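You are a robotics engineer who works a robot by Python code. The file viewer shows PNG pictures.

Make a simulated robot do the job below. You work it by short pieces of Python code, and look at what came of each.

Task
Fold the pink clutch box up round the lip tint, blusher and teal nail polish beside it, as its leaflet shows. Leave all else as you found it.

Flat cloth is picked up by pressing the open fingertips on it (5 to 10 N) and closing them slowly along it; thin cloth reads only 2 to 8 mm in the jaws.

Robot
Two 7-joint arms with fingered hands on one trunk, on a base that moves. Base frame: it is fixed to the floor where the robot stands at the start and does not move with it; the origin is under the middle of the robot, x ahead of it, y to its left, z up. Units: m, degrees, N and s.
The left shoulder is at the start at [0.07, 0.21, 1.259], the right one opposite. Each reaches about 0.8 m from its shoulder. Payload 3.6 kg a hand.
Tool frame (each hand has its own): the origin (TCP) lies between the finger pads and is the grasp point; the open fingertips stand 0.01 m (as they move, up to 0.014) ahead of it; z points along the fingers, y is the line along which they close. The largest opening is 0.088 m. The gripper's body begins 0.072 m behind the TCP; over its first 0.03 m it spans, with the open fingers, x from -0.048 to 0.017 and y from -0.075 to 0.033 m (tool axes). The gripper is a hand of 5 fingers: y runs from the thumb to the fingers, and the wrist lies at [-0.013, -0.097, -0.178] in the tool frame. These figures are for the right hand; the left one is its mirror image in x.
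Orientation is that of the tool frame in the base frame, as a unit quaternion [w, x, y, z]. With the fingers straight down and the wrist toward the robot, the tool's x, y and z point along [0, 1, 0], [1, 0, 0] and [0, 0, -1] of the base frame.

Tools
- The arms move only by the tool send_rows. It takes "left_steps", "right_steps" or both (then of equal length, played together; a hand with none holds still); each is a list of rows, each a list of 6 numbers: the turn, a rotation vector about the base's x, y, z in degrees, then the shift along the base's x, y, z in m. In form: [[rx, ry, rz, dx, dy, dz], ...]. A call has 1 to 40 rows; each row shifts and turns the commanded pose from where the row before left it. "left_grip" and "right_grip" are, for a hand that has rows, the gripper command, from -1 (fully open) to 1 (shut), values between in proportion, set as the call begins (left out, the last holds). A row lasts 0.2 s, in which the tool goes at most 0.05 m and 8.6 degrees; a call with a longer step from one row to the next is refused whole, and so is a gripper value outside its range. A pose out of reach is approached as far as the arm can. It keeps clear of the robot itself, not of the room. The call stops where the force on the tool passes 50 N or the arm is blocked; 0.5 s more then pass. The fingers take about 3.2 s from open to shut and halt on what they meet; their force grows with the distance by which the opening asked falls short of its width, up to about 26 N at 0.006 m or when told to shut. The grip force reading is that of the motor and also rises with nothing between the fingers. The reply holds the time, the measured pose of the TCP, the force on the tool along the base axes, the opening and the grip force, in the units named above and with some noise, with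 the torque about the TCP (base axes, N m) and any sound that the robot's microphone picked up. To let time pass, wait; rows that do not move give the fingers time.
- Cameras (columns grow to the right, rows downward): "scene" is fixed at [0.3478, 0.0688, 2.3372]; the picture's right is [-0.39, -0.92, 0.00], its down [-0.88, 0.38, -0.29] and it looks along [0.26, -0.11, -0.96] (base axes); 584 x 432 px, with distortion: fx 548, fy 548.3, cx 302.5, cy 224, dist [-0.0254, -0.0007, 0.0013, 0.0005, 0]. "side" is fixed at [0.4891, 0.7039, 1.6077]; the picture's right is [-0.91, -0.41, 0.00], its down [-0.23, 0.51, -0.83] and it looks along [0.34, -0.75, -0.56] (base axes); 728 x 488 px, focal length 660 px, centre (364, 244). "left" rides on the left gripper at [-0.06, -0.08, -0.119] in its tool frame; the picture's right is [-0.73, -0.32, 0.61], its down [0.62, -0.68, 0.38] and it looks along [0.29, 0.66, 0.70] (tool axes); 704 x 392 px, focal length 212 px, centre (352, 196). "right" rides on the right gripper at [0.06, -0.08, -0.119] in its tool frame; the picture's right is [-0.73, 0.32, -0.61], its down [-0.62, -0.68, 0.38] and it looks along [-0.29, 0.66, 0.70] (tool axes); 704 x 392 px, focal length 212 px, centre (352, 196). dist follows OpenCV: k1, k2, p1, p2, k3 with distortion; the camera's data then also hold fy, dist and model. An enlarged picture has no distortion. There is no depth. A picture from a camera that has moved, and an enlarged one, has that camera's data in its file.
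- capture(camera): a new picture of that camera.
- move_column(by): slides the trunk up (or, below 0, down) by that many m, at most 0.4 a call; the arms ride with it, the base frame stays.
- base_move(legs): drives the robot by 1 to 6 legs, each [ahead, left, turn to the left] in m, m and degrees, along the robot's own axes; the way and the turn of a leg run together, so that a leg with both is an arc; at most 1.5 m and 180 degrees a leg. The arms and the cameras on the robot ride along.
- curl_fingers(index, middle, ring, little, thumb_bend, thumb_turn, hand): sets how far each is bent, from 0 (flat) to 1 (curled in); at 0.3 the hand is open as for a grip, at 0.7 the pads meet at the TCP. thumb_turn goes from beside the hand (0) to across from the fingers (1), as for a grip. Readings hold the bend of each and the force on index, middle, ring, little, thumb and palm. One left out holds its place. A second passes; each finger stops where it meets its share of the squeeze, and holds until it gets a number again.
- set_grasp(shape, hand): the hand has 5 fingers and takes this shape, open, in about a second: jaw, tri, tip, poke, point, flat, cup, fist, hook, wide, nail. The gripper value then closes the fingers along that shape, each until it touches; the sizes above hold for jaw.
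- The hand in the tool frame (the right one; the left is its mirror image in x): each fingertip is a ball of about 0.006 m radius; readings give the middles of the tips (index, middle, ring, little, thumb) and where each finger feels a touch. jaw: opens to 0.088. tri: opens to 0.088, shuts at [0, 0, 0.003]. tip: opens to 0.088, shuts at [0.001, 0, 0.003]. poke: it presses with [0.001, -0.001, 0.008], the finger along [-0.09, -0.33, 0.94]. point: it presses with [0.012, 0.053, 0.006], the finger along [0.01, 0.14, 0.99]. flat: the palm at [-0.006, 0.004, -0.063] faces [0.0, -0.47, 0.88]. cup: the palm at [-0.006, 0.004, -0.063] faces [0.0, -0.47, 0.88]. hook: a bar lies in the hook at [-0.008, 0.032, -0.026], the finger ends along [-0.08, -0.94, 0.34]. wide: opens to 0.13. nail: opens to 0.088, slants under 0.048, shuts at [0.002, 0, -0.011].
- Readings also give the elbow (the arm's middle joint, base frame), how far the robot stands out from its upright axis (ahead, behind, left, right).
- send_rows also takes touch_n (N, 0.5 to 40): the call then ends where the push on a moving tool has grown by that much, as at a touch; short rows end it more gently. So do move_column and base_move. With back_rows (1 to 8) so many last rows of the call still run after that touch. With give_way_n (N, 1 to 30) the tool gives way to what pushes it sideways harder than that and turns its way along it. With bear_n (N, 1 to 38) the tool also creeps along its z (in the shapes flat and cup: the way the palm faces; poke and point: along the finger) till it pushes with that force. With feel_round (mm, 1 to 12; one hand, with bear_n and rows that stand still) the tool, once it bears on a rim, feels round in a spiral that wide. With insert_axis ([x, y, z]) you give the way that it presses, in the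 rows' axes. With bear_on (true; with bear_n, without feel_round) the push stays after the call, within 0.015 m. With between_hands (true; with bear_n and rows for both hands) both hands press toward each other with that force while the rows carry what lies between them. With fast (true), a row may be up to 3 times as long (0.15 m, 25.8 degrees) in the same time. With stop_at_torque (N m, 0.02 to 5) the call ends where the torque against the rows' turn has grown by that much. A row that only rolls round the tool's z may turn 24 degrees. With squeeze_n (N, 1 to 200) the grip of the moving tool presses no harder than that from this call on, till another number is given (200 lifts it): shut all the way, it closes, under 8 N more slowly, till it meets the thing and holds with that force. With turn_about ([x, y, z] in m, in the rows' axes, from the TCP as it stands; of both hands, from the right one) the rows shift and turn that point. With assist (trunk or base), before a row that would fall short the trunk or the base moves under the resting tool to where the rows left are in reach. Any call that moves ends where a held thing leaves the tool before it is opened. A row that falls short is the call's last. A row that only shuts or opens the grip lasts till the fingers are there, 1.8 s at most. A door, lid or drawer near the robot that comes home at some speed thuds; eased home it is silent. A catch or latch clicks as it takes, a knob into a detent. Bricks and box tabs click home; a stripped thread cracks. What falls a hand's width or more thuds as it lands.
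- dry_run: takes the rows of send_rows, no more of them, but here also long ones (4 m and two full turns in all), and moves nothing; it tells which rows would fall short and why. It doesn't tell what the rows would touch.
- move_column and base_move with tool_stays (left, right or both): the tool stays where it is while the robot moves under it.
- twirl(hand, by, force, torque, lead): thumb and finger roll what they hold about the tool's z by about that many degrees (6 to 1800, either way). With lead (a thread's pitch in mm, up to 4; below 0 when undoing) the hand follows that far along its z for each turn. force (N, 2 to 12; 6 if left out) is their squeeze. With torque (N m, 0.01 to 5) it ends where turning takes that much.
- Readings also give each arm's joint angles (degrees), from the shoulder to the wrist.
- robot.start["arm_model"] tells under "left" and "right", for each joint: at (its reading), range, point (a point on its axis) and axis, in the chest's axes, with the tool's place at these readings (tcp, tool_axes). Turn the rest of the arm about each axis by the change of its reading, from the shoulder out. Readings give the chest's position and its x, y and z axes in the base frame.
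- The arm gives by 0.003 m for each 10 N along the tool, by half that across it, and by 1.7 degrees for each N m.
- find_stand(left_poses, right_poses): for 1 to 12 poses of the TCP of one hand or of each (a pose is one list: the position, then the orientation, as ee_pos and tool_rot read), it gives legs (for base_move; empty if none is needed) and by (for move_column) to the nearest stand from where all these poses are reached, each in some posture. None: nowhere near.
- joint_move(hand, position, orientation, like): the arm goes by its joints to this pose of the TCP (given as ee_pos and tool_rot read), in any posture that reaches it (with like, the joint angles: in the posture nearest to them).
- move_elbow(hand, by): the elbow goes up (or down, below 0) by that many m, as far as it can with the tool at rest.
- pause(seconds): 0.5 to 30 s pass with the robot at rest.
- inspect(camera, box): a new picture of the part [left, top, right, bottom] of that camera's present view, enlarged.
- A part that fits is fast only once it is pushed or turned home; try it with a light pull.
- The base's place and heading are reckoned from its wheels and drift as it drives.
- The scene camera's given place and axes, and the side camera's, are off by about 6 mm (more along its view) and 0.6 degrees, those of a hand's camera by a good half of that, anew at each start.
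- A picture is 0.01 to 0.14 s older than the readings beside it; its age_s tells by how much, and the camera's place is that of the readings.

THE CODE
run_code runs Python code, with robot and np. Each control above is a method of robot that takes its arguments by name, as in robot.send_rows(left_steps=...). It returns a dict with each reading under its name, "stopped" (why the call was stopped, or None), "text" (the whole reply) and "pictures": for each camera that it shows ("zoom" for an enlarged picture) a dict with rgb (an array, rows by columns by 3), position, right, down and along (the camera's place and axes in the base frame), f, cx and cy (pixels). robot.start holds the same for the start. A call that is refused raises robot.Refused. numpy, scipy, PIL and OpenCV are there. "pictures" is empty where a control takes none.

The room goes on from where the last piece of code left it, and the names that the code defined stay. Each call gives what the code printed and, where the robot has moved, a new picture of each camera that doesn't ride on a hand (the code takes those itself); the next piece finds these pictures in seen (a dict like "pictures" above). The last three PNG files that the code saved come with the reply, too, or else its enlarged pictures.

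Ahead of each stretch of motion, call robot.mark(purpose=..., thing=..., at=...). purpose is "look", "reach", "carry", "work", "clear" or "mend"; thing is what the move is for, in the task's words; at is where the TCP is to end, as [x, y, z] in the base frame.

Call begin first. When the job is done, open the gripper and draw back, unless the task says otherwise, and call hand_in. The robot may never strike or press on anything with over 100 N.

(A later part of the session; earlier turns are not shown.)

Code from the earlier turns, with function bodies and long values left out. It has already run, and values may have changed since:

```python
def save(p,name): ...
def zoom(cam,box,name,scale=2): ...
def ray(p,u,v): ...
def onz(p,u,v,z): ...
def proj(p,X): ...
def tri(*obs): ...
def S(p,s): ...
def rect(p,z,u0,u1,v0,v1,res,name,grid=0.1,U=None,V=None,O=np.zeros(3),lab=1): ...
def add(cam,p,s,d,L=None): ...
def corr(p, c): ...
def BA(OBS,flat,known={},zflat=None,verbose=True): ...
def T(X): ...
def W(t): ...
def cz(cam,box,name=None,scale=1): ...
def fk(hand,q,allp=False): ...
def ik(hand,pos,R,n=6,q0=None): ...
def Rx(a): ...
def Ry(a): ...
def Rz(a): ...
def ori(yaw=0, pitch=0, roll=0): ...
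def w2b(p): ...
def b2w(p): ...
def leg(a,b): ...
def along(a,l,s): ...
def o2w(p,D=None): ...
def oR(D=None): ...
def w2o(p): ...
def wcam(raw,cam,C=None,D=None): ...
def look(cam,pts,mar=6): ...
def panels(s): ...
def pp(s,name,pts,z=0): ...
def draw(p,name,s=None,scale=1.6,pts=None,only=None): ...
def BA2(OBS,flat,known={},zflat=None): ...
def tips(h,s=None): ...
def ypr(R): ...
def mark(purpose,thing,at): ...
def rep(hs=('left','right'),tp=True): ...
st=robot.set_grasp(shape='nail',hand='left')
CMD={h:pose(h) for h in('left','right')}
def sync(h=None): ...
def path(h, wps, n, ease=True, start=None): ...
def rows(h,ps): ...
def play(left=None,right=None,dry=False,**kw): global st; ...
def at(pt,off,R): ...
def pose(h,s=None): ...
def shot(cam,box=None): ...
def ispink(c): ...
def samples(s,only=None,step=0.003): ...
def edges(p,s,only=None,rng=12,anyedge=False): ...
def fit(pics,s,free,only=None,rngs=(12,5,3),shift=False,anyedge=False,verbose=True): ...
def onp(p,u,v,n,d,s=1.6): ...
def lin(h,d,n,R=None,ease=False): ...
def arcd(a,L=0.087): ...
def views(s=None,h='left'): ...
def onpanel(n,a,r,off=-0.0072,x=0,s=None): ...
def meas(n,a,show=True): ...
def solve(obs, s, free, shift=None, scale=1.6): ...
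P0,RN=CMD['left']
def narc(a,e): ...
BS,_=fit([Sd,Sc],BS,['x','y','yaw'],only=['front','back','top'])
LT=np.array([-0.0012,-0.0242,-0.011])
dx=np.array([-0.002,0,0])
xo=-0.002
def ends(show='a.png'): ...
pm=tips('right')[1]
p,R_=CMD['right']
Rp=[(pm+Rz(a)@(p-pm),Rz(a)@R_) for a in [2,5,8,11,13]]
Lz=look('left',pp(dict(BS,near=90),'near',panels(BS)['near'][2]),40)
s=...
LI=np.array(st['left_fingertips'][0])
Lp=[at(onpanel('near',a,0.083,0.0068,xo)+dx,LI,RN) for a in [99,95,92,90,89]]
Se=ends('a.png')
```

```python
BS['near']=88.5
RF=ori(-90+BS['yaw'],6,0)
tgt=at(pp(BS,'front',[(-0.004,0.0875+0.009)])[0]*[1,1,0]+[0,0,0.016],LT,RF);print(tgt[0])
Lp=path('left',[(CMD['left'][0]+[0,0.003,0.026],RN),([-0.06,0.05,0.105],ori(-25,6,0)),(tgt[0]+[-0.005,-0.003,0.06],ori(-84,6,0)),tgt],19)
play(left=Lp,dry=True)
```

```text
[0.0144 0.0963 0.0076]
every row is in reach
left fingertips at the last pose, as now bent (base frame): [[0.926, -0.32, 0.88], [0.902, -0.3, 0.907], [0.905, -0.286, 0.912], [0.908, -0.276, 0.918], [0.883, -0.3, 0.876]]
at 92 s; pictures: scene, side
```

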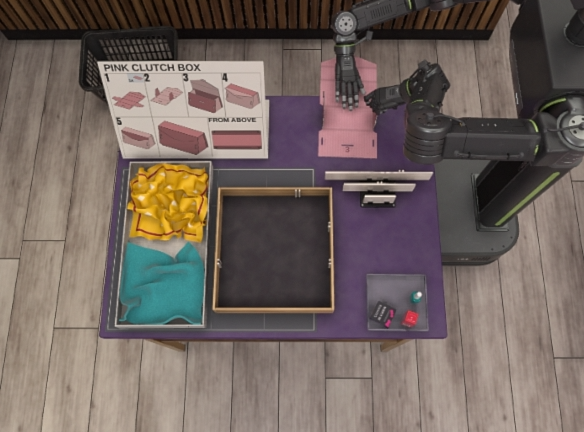

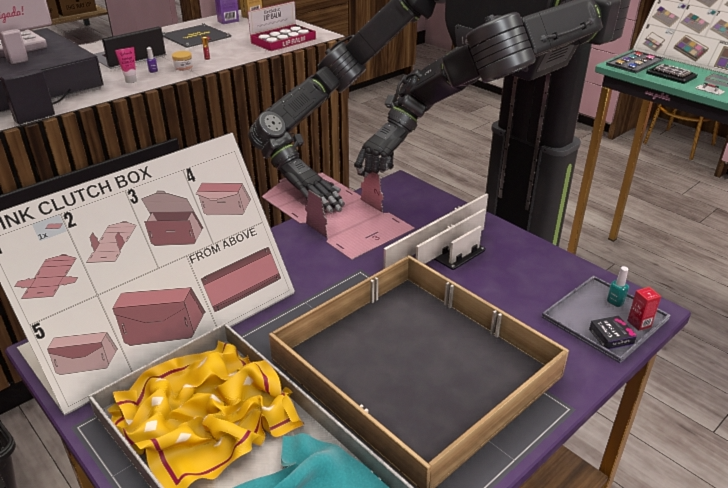

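```python
mark('reach','pink clutch box',tgt[0])
play(left=Lp);rep()
Lz=shot('left');draw(Lz,'a.png',BS,pts=tips('left')[4])
draw(look('side',[tips('left')[4],[0,0,0.09]],40),'b.png',BS,pts=tips('left')[4])
```

```text
t 96.0 stopped: None []
["left joints allow a turn about the tool's z of: [60.0, -210.0]"]
left [0.0147 0.0963 0.0038] [-93.    6.    0.1] F [-0.5  1.5  0.3] w 0.0348 g 0.0 ff [0.0, 0.0, 0.0, 0.0, 0.1, 0.0] q [  87.   24. -133.   74.  -12.   32.   81.] []
  tips [[13.4, 73.1, 16.6], [22.4, 103.8, 44.0], [35.9, 105.5, 48.3], [46.2, 106.8, 56.3], [15.1, 121.1, 11.8]]
right [ 0.0042 -0.1232 -0.0287] [94.9 12.  -0.4] F [ 0.7 -1.   7.4] w 0.0808 g 0.0 ff [0.1, 7.8, 0.1, 0.0, 0.1, 0.0] q [ 34.  31. -40.  66.  94. -76. -89.] [('right_touch', [None, [-0.0092, 0.0893, -0.0127], None, None, None])]
  tips [[-12.1, -50.4, 8.7], [5.3, -39.0, 4.8], [24.6, -44.4, 9.1], [45.8, -62.7, 16.0], [-33.4, -88.6, 18.6]]
at 96 s; pictures: scene, side, a.png, b.png
```

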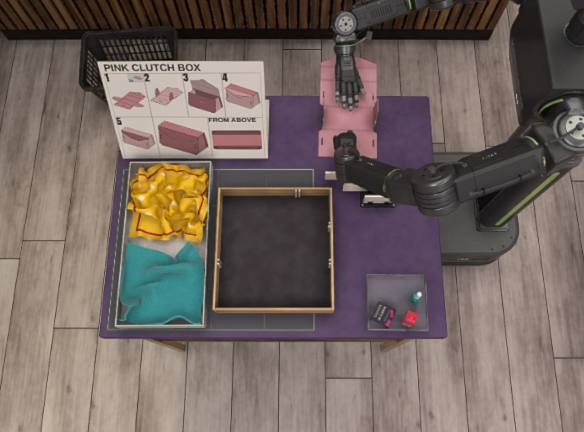

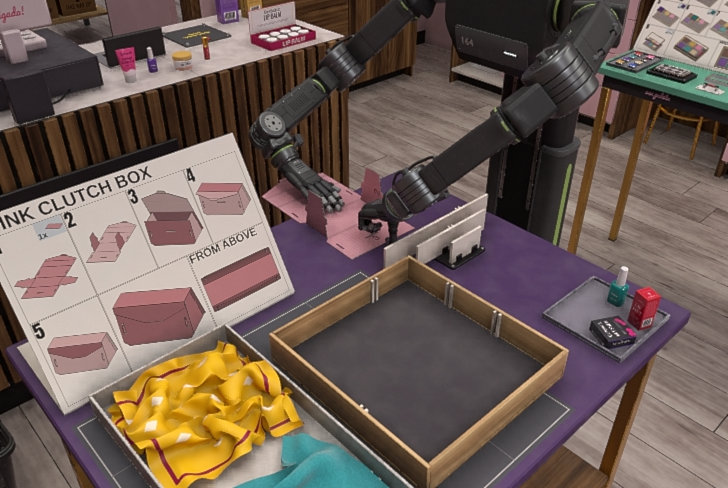

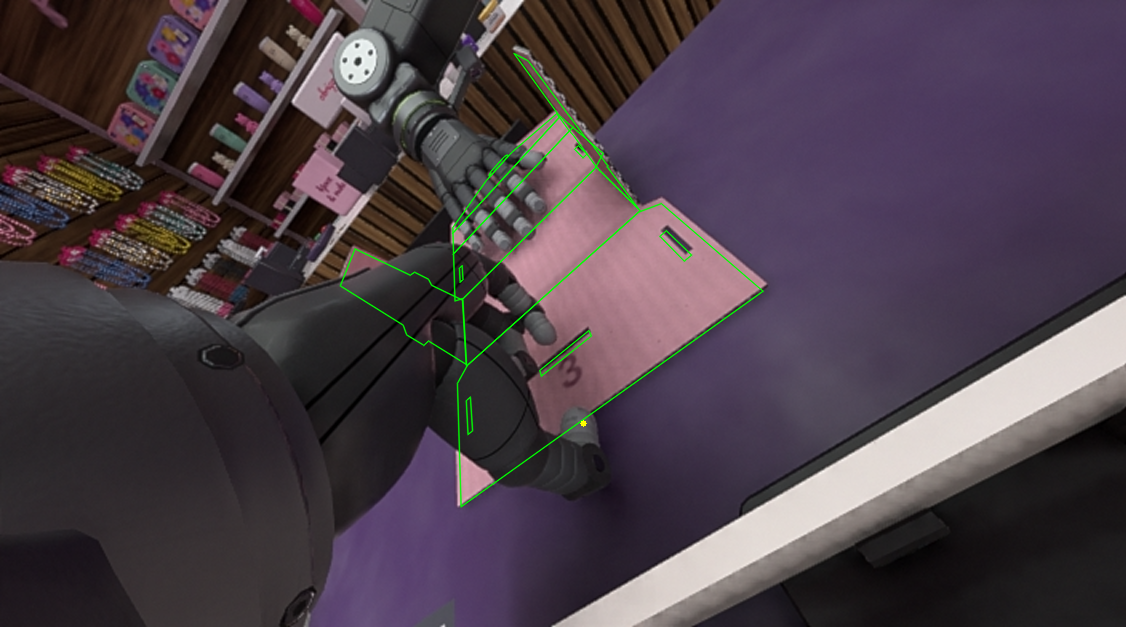

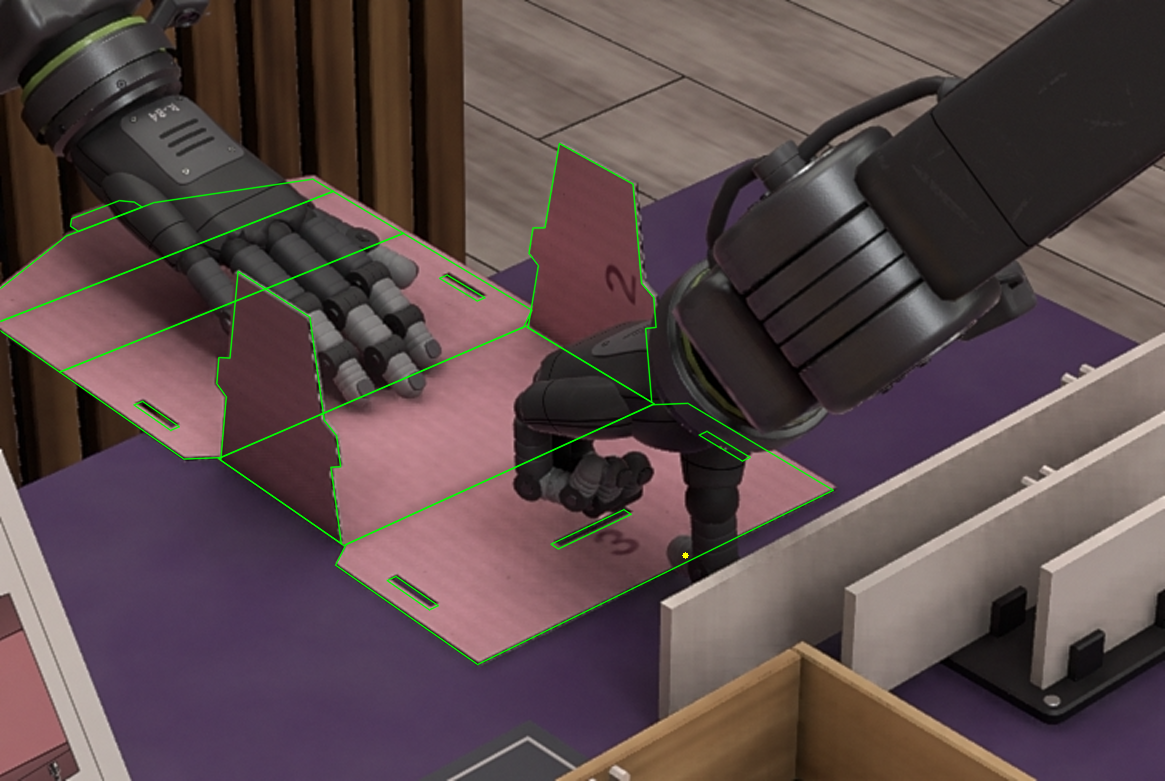

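```python
sync('left');RF=CMD['left'][1]
ey=Rz(BS['yaw'])@np.array([0,1,0.]);ex=Rz(BS['yaw'])@np.array([1,0,0.])
mark('work','pink clutch box',CMD['left'][0]+[0,-0.006,-0.007])
play(left=lin('left',[0,0,-0.011],11),touch_n=1.5);rep(['left'])
play(left=lin('left',-ey*0.010,10),touch_n=4);rep();print(st['left_fingertips'][4])
```

```text
t 98.9 stopped: stopped in row 11 (left hand): the force on the tool changed by as much as was asked; the commanded pose now lies on the row's line, as far along as the tool got []
["left joints allow a turn about the tool's z of: [60.0, -210.0]", "stopped in row 11 (left hand): the force on the tool changed by as much as was asked; the commanded pose now lies on the row's line, as far along as the tool got"]
left [ 0.0132  0.0965 -0.0032] [-92.9   6.    0.1] F [ 0.2 -0.5 -0.5] w 0.0349 g 0.1 ff [0.0, 0.0, 0.1, 0.0, 0.0, 0.1] q [  86.   24. -132.   74.  -12.   32.   80.] []
  tips [[12.0, 73.3, 9.6], [20.9, 104.0, 37.0], [34.4, 105.8, 41.3], [44.7, 107.1, 49.3], [13.6, 121.3, 4.8]]
t 101.1 stopped: stopped in row 9 (left hand): the force on the tool changed by as much as was asked; the commanded pose now lies on the row's line, as far along as the tool got []
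["left joints allow a turn about the tool's z of: [60.0, -210.0]", "stopped in row 9 (left hand): the force on the tool changed by as much as was asked; the commanded pose now lies on the row's line, as far along as the tool got"]
left [ 0.0139  0.0905 -0.0028] [-92.9   6.    0.1] F [-0.4  1.2  0.1] w 0.0365 g 0.2 ff [0.0, 0.0, 0.1, 0.1, 3.2, 0.0] q [  86.   23. -132.   73.  -12.   32.   80.] [('left_touch', [None, None, None, None, [0.0008, -0.0221, -0.0049]])]
  tips [[12.6, 67.3, 10.0], [21.5, 98.0, 37.4], [35.0, 99.8, 41.7], [45.4, 101.1, 49.7], [14.6, 116.2, 5.1]]
right [ 0.004  -0.1229 -0.0286] [94.9 11.9 -0.3] F [-0.2 -0.1  7.8] w 0.0808 g 0.1 ff [0.1, 7.7, 0.0, 0.0, 0.0, 0.0] q [ 34.  31. -40.  66.  94. -76. -89.] [('right_touch', [None, [-0.0093, 0.0899, -0.0126], None, None, None])]
  tips [[-12.2, -50.1, 8.8], [5.7, -38.7, 6.1], [24.5, -44.1, 9.1], [45.7, -62.3, 16.0], [-33.5, -88.3, 18.8]]
[-0.0006, -0.0248, -0.0105]
at 101 s; pictures: scene, side
```

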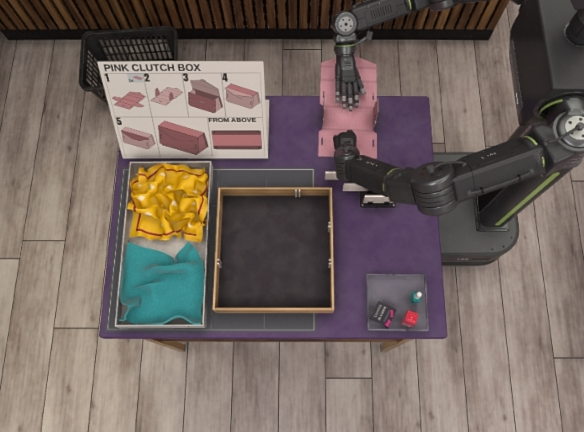

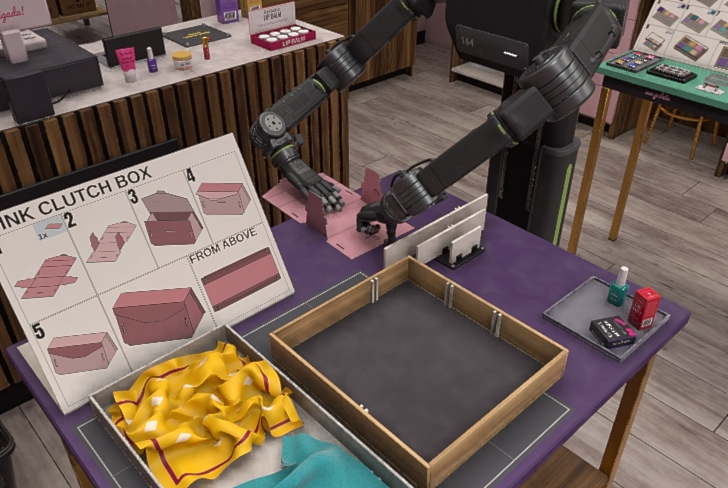

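```python
P0,RF=CMD['left']
def farc(a,e): d=arcd(a,0.0875);return (P0-ey*(-d[0]+e)+[0,0,d[2]],RF)
mark('work','pink clutch box',farc(84,0.0025)[0])
play(left=[farc(a,e) for a,e in [(0,0.0015),(0.5,0.0025),(3,0.0028),(6,0.0028),(9,0.0028),(12,0.0028),(15,0.0028)]]);rep();print(st['left_fingertips'][4])
draw(shot('left'),'a.png',dict(BS,front=15),pts=tips('left')[4])
```

```text
t 103.2 stopped: None []
["left joints allow a turn about the tool's z of: [60.0, -210.0]"]
left [0.0146 0.0883 0.0193] [-92.9   6.1   0.2] F [1.3 5.9 0.2] w 0.0362 g 0.1 ff [0.0, 0.1, 0.0, 0.1, 6.0, 0.0] q [  90.   23. -133.   77.  -12.   31.   83.] [('left_touch', [None, None, None, None, [0.0022, -0.0208, -0.0053]])]
  tips [[13.3, 65.1, 32.2], [22.1, 95.8, 59.5], [35.6, 97.6, 63.8], [46.0, 99.0, 71.8], [14.3, 114.9, 28.3]]
right [ 0.0042 -0.1234 -0.0284] [94.8 12.2 -0.3] F [-0.5 -2.6  7.6] w 0.0808 g 0.1 ff [0.1, 8.3, 0.0, 0.0, 0.0, 0.0] q [ 34.  31. -40.  66.  94. -76. -89.] [('right_touch', [None, [-0.0084, 0.088, -0.0132], None, None, None])]
  tips [[-12.0, -50.7, 9.3], [6.6, -39.6, 5.6], [24.8, -44.7, 9.6], [45.9, -63.0, 16.5], [-33.3, -88.9, 19.1]]
[-0.0016, -0.0255, -0.0117]
at 103 s; pictures: scene, side, a.png
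```

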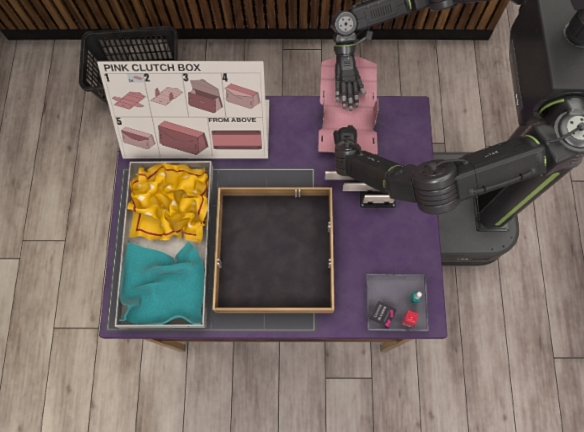

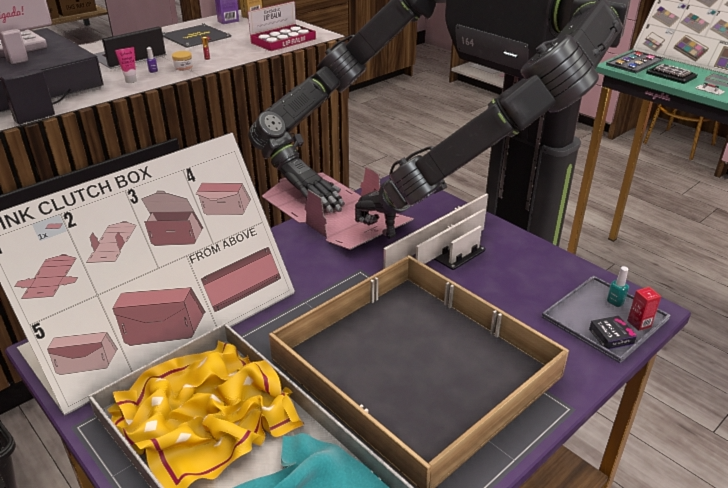

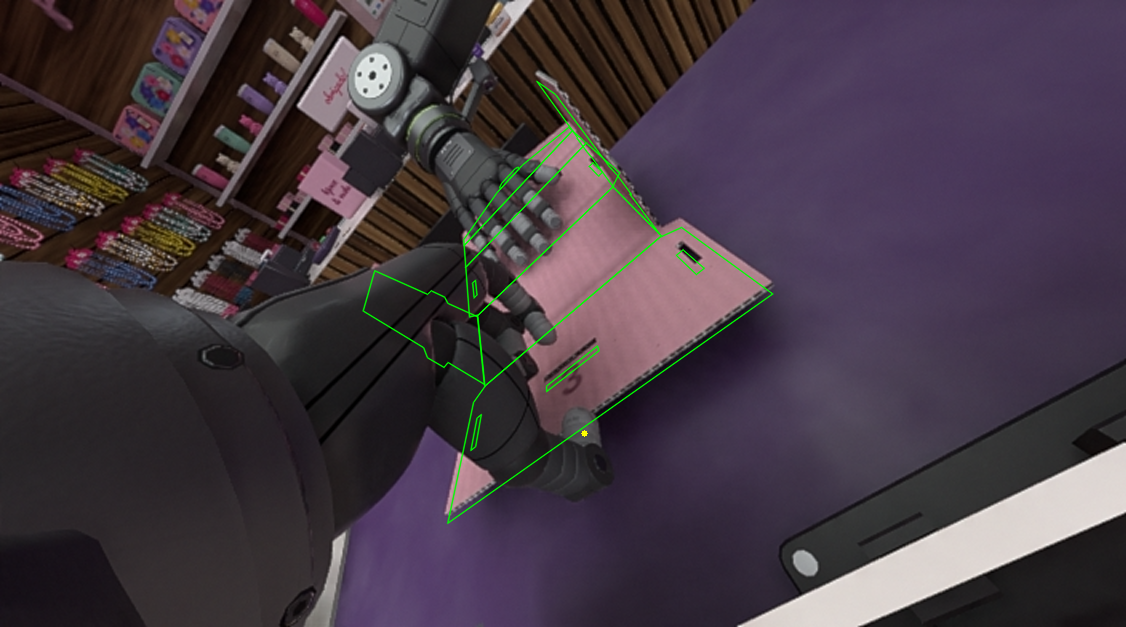

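```python
def farc2(a):
    p,R_=farc(a,0.0028-0.001*(1-np.cos(np.radians(a))));return (p+[0,0,-0.001*max(0,np.sin(np.radians(a-15)))],R_)
play(left=[farc2(a) for a in list(np.linspace(20,80,12))+[83]]);rep()
Sd,Sc=views(dict(BS,front=83));BS,_=fit([Sd,Sc],BS,['x','y','yaw'],only=['back','top','flap']);draw(Sd,'a.png',dict(BS,front=83))
s=dict(BS,front=83)
Lz=look('left',pp(s,'near',panels(s)['near'][2]),30);draw(Lz,'b.png')
Rz_=look('right',pp(s,'near',panels(s)['near'][2]),30);draw(Rz_,'c.png')
```

```text
t 106.3 stopped: None []
["left joints allow a turn about the tool's z of: [60.0, -190.0]"]
left [0.0084 0.0123 0.0844] [-92.9   5.9   0.1] F [0.2 0.9 5.1] w 0.0346 g 0.0 ff [0.0, 0.1, 0.0, 0.0, 5.2, 0.0] q [  99.   15. -134.   82.  -10.   27.   94.] [('left_touch', [None, None, None, None, [0.0016, -0.0187, -0.0048]])]
  tips [[7.1, -10.8, 97.2], [15.9, 19.8, 124.7], [29.4, 21.5, 129.0], [39.8, 22.9, 136.9], [7.9, 37.6, 92.3]]
right [ 0.002  -0.1226 -0.0297] [94.8 12.2 -0.5] F [-1.  -2.8  9.7] w 0.0808 g 0.0 ff [0.2, 8.5, 0.1, 0.0, 0.1, 0.1] q [ 34.  31. -40.  66.  94. -76. -89.] [('right_touch', [None, [-0.0095, 0.0893, -0.0127], None, None, None])]
  tips [[-14.2, -49.9, 8.0], [3.4, -39.3, 6.5], [22.6, -44.0, 8.4], [43.7, -62.3, 15.3], [-35.5, -88.1, 17.7]]
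n [144, 162] med 0.51 {'x': 0.0104, 'y': -0.0158, 'yaw': -3.2582} shift []
at 106 s; pictures: scene, side, a.png, b.png, c.png
```

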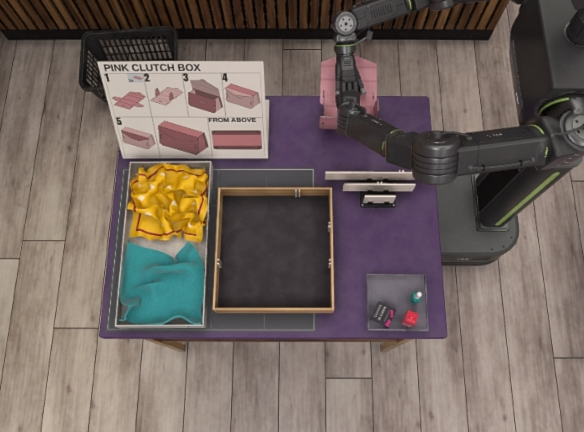

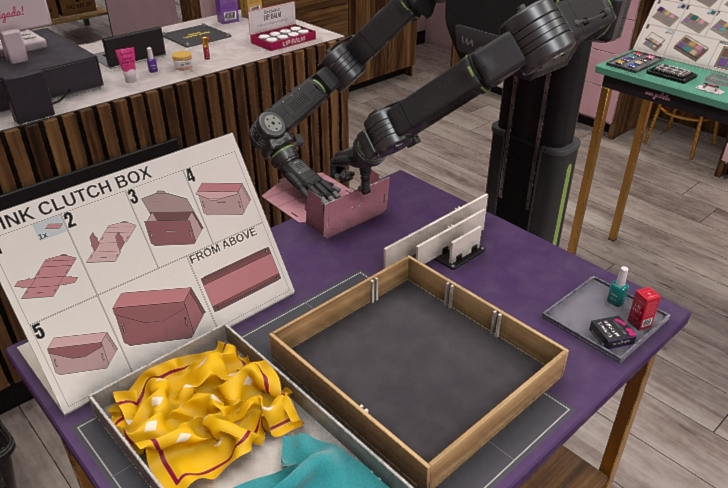

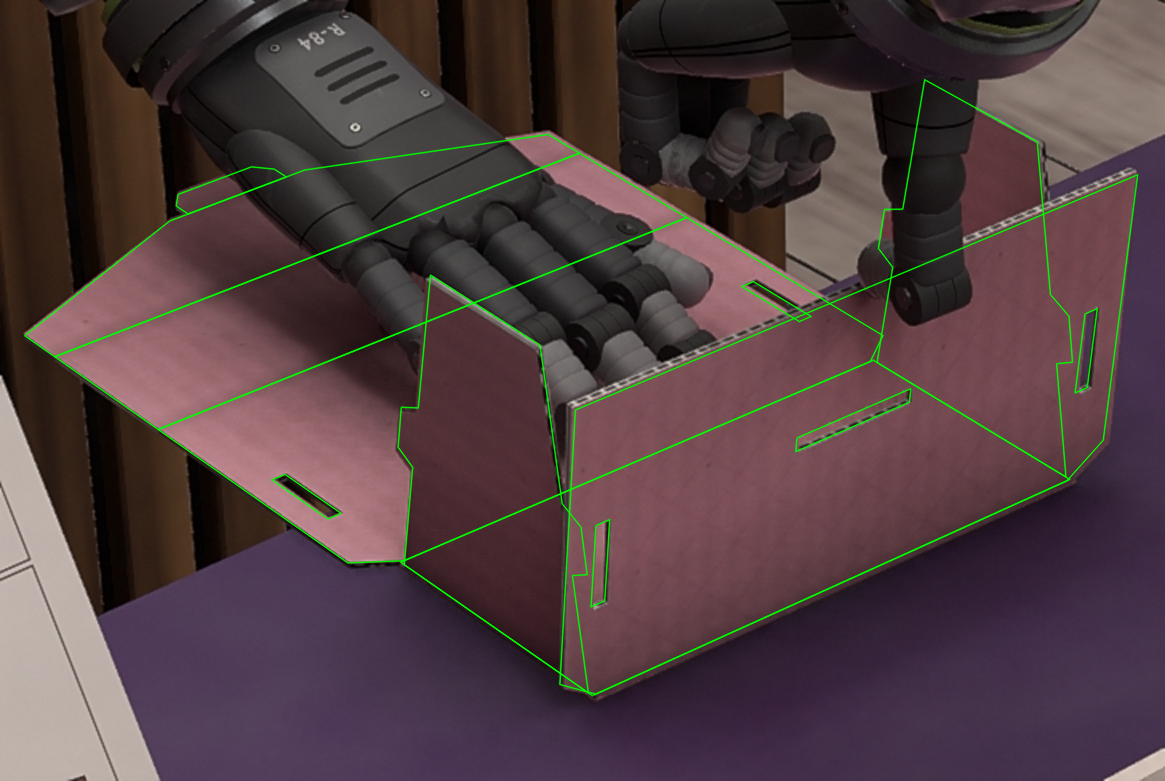

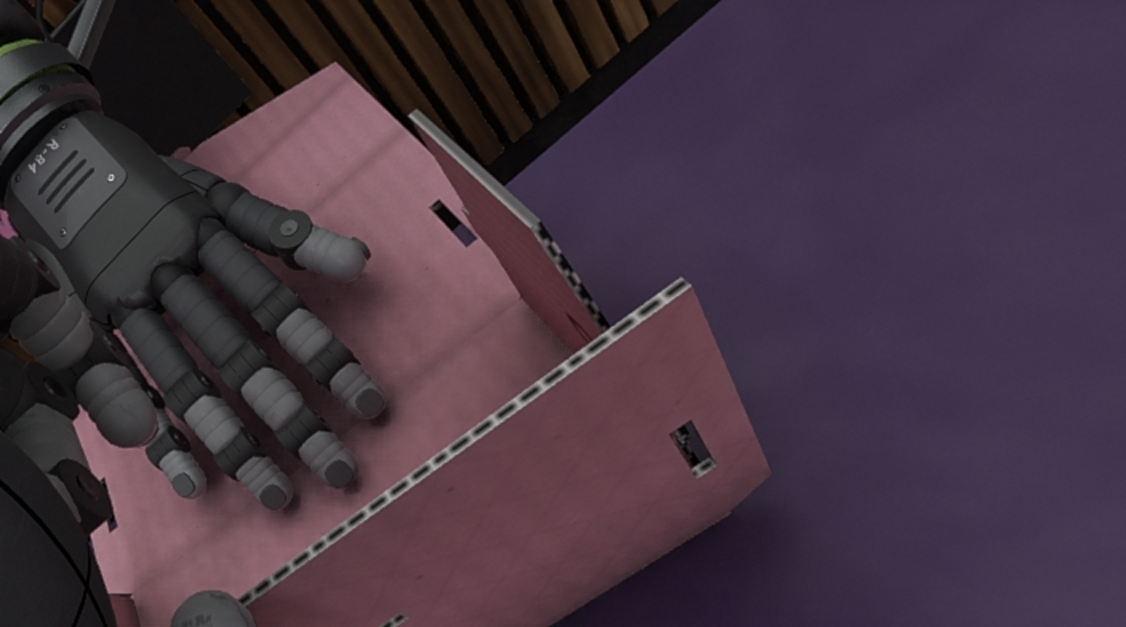

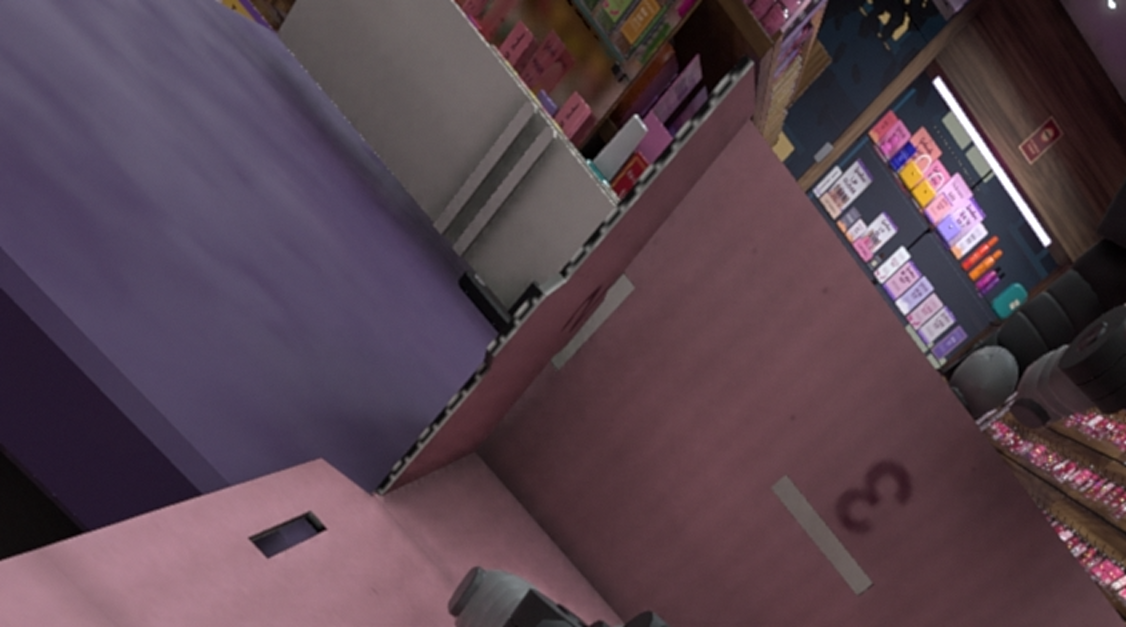

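```python
Lp=[farc2(a) for a in np.linspace(78,40,8)]
p=Lp[-1][0];Lp+=[(p+[0,0.005,0.004],RF),(p+[0,0.016,0.016],RF)]
mark('clear','pink clutch box',Lp[-1][0])
play(left=Lp);rep()
Sd,Sc=views(dict(BS,front=40));BS,_=fit([Sd,Sc],BS,['x','y','yaw'],only=['back','top','flap']);BS,_=fit([Sd],dict(BS,front=40),['front'],only=['front']);draw(Sd,'a.png',BS)
It=np.array([[-0.165,0.50,0.005],[-0.165,0.62,0.005],[-0.02,0.62,0.005],[-0.02,0.5,0.005],[-0.15,0.52,0.085]])
Zc=look('scene',It,4);Zs=look('side',It,2);draw(Zc,'b.png',scale=2);draw(Zs,'c.png')
```

```text
t 108.9 stopped: None []
["left joints allow a turn about the tool's z of: [60.0, -210.0]"]
left [0.0133 0.0823 0.0702] [-93.    6.1   0.2] F [-0.3 -0.   0.5] w 0.0349 g 0.0 ff [0.0, 0.0, 0.1, 0.1, 0.1, 0.0] q [  97.   26. -133.   83.  -16.   31.   90.] []
  tips [[11.9, 59.1, 83.1], [20.9, 89.8, 110.4], [34.4, 91.6, 114.7], [44.7, 92.9, 122.7], [13.7, 107.8, 78.5]]
right [ 0.0021 -0.1225 -0.0296] [94.8 12.2 -0.5] F [-0.5 -3.2  9. ] w 0.0808 g 0.1 ff [0.2, 9.0, 0.0, 0.1, 0.0, 0.0] q [ 34.  31. -40.  66.  94. -76. -89.] [('right_touch', [None, [-0.0086, 0.0885, -0.0136], None, None, None])]
  tips [[-14.1, -49.8, 8.1], [3.8, -37.9, 4.9], [22.6, -43.9, 8.5], [43.8, -62.2, 15.4], [-35.5, -88.0, 17.8]]
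n [145, 160] med 0.47 {'x': 0.0104, 'y': -0.0157, 'yaw': -3.3} shift []
n [16] med 0.19 {'front': 41.7464} shift []
at 109 s; pictures: scene, side, a.png, b.png, c.png
```

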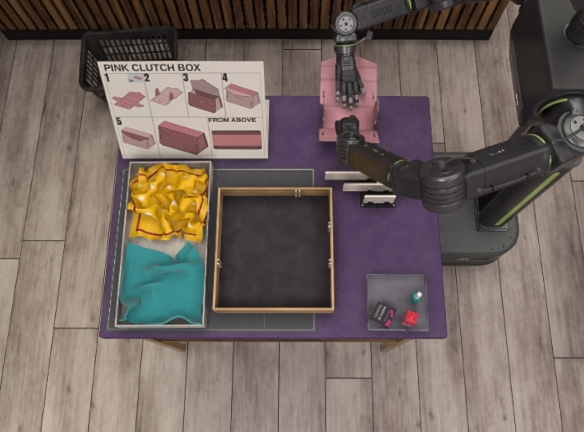

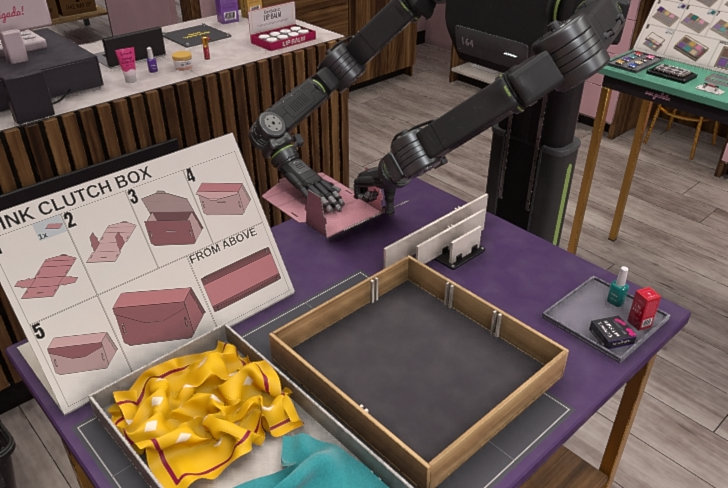

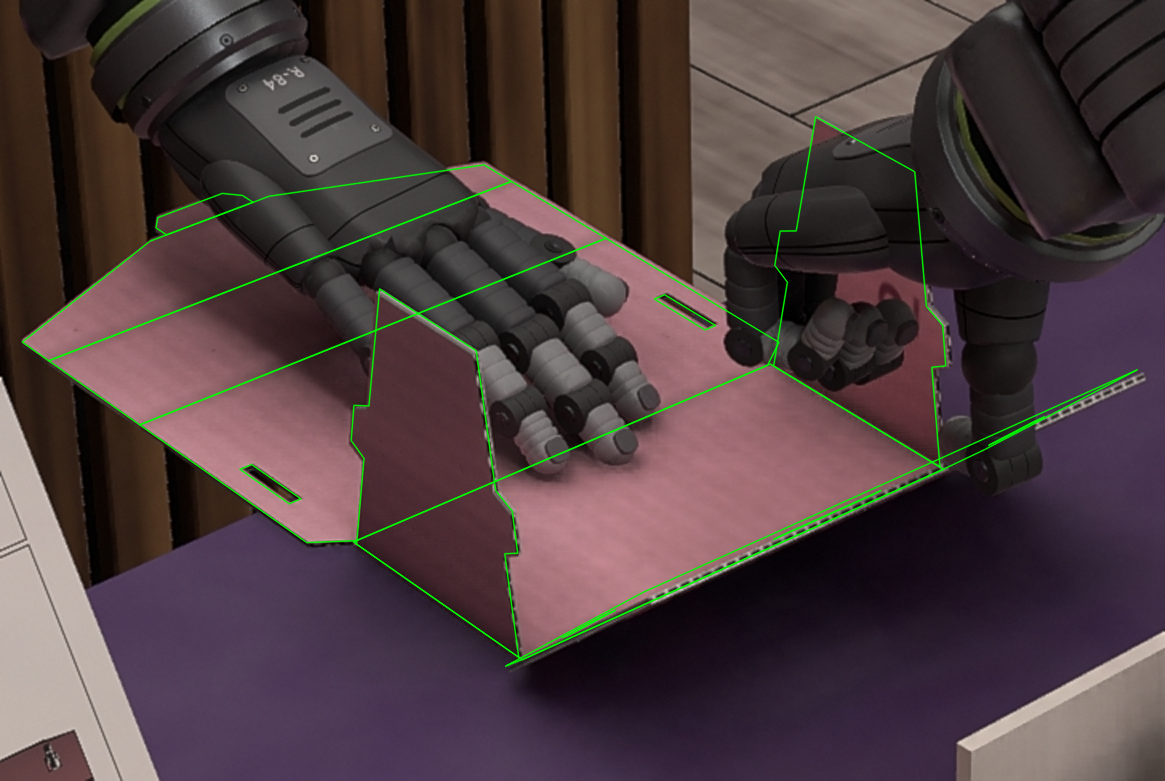

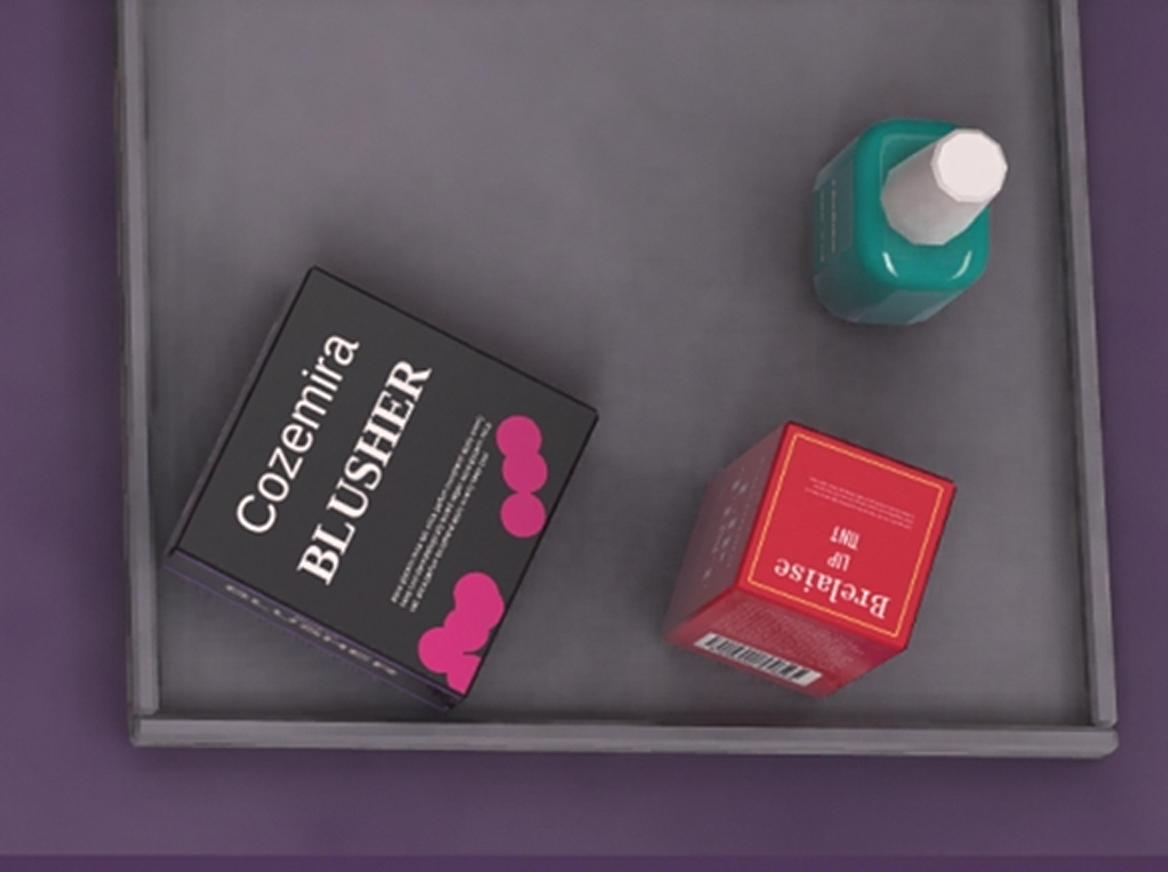

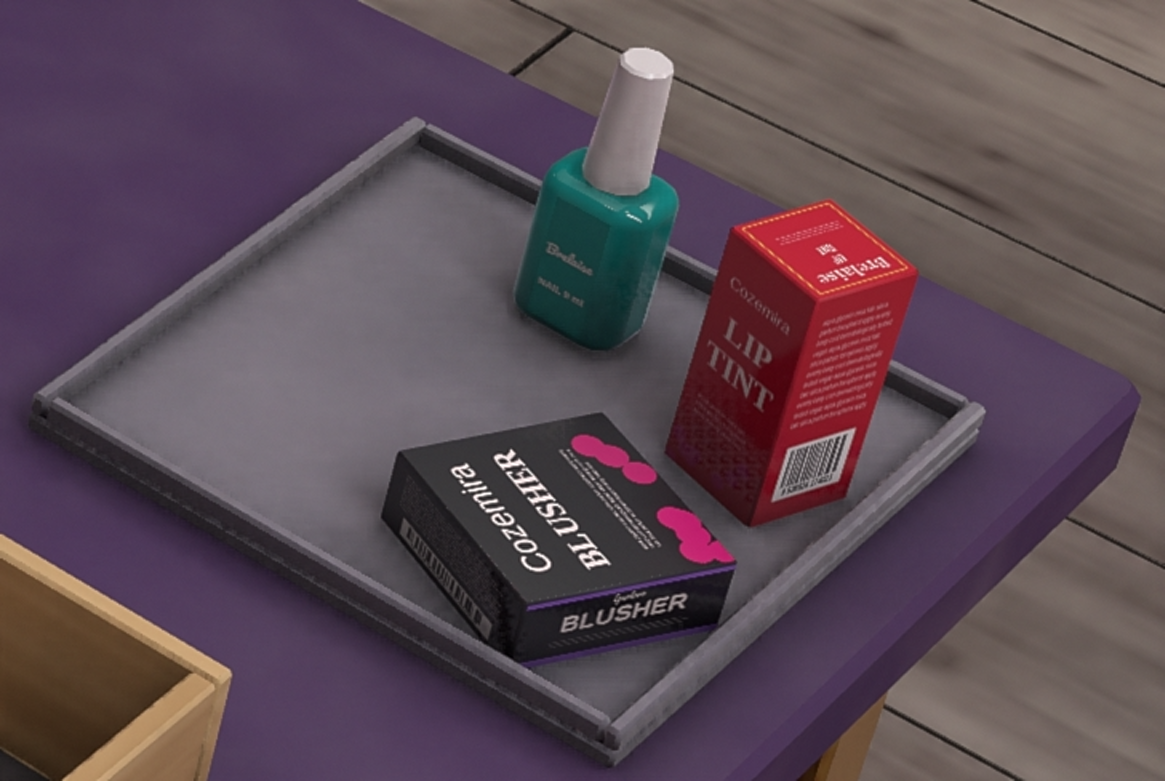

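```python
BS['front']=41
A=S(Zc,2);B=S(Zs,1.6)
I={}
for k,(a,b) in dict(bl1=((315,267),(399,451)),bl2=((599,413),(602,413)),bl3=((466,697),(737,561)),bl4=((177,550),(528,604)),lt1=((790,422),(731,227)),lt2=((956,482),(831,200)),lt3=((906,650),(919,271)),lt4=((735,590),(818,301)),cap=((970,165),(647,63))).items():
    I[k],e=tri(A(*a),B(*b));print(k,I[k],np.round(e,4))
print([onz(*A(u,v),0.044) for u,v in [(862,150),(856,260),(989,255),(920,120),(920,291)]])
TC=np.mean([I['lt%d'%i] for i in range(1,5)],0);d=I['lt1']-I['lt2']+I['lt4']-I['lt3'];ty=np.degrees(np.arctan2(d[1],d[0]));print(TC,ty)
RT=ori(ty,0,0);gT=TC*[1,1,0]+RT@[-0.002,0,0]+[0,0,0.058]
Lp=path('left',[([-0.01,0.2,0.125],ori(-80,4,0)),([-0.09,0.48,0.135],ori(-38,0,0)),(gT+[0,0,0.047],RT)],17)
sync('right');p,R_=CMD['right']
Rp=path('right',[(p+[0,0,0.024],R_),(p+[-0.022,-0.04,0.03],Rz(-10)@R_)],9,False);Rp+=Rp[-1:]*8
play(Lp,Rp,dry=True)
```

```text
bl1 [-0.047   0.5354  0.0247] [0. 0.]
bl2 [-0.0919  0.5602  0.0249] [0.0001 0.0001]
bl3 [-0.0673  0.6056  0.0254] [0.0001 0.0001]
bl4 [-0.0219  0.5812  0.0252] [0. 0.]
lt1 [-0.1138  0.5684  0.0713] [0. 0.]
lt2 [-0.1394  0.5786  0.0712] [0.0004 0.0004]
lt3 [-0.1294  0.6044  0.0713] [0.0001 0.0001]
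lt4 [-0.1032  0.5944  0.0715] [0.0002 0.0002]
cap [-0.1433  0.5298  0.081 ] [0.0001 0.0001]
[array([-0.1341,  0.5208,  0.044 ]), array([-0.1318,  0.5387,  0.044 ]), array([-0.1533,  0.5382,  0.044 ]), array([-0.1439,  0.5161,  0.044 ]), array([-0.1417,  0.5439,  0.044 ])]
[-0.1214  0.5864  0.0713] -21.32626752074706
every row is in reach
left fingertips at the last pose, as now bent (base frame): [[0.419, -0.239, 0.976], [0.395, -0.253, 1.005], [0.383, -0.246, 1.012], [0.375, -0.24, 1.018], [0.386, -0.274, 0.976]]
right fingertips at the last pose, as now bent (base frame): [[1.064, -0.416, 0.891], [1.064, -0.395, 0.888], [1.08, -0.381, 0.892], [1.105, -0.373, 0.899], [1.085, -0.454, 0.903]]
at 109 s; pictures: scene, side
```

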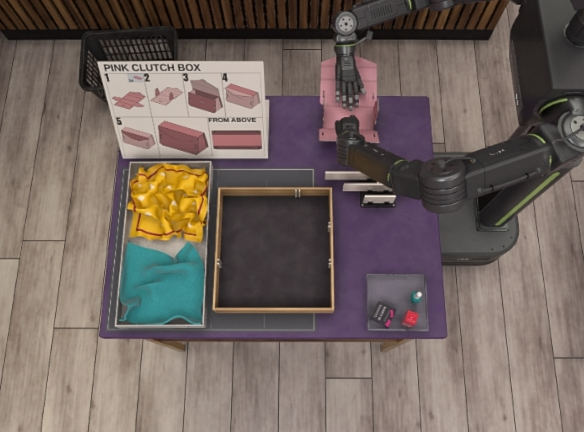

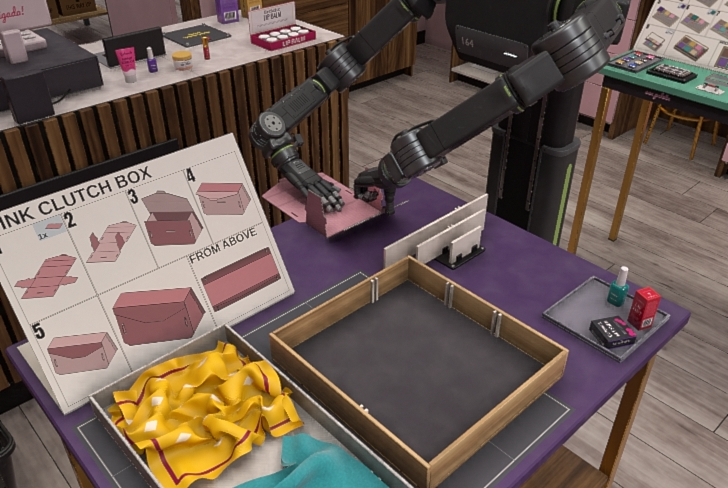

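```python
Rp=lin('right',[0,0,0.026],4);Rp+=path('right',[(p+[-0.022,-0.04,0.032],Rz(-10)@R_)],7,True,start=Rp[-1]);Rp+=Rp[-1:]*6
mark('reach','lip tint',gT)
st=robot.set_grasp(shape='tri',hand='left')
play(Lp,Rp,left_grip=-0.15);rep()
def itemview(keys,name='a.png'):
    X=np.array([I[k] for k in keys]);Lz=look('left',np.r_[X,tips('left')[[0,4]]],25);draw(Lz,name,pts=X);return Lz
Lz=itemview(['lt1','lt2','lt3','lt4','bl1','bl2','cap'])
draw(look('side',np.r_[tips('left'),[TC]],25),'b.png',pts=tips('left')[[0,1,4]])
```

```text
t 114.6 stopped: None []
["left joints allow a turn about the tool's z of: [60.0, -20.0]", "right joints allow a turn about the tool's z of: [120.0, -110.0]"]
left [-0.1227  0.5857  0.1055] [-21.3   0.2   0.1] F [ 0.2 -0.2  0.4] w 0.051 g 0.0 ff [0.0, 0.0, 0.0, 0.0, 0.0, 0.1] q [ 105.  106. -122.   93.  -68.   44.  133.] []
  tips [[-96.4, 567.8, 101.4], [-89.7, 580.0, 101.9], [-120.6, 607.0, 150.8], [-117.8, 616.9, 159.0], [-152.1, 597.0, 102.3]]
right [-0.019  -0.1648 -0.0007] [85.2 10.8  0. ] F [-0.3 -0.1 -0.5] w 0.0808 g 0.0 ff [0.0, 0.0, 0.0, 0.0, 0.1, 0.0] q [ 33.  47. -48.  81. 104. -63. -79.] []
  tips [[-22.5, -89.6, 35.3], [-3.2, -81.5, 31.4], [14.7, -89.9, 35.3], [32.6, -111.2, 42.5], [-49.8, -123.5, 46.1]]
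at 115 s; pictures: scene, side, a.png, b.png
```

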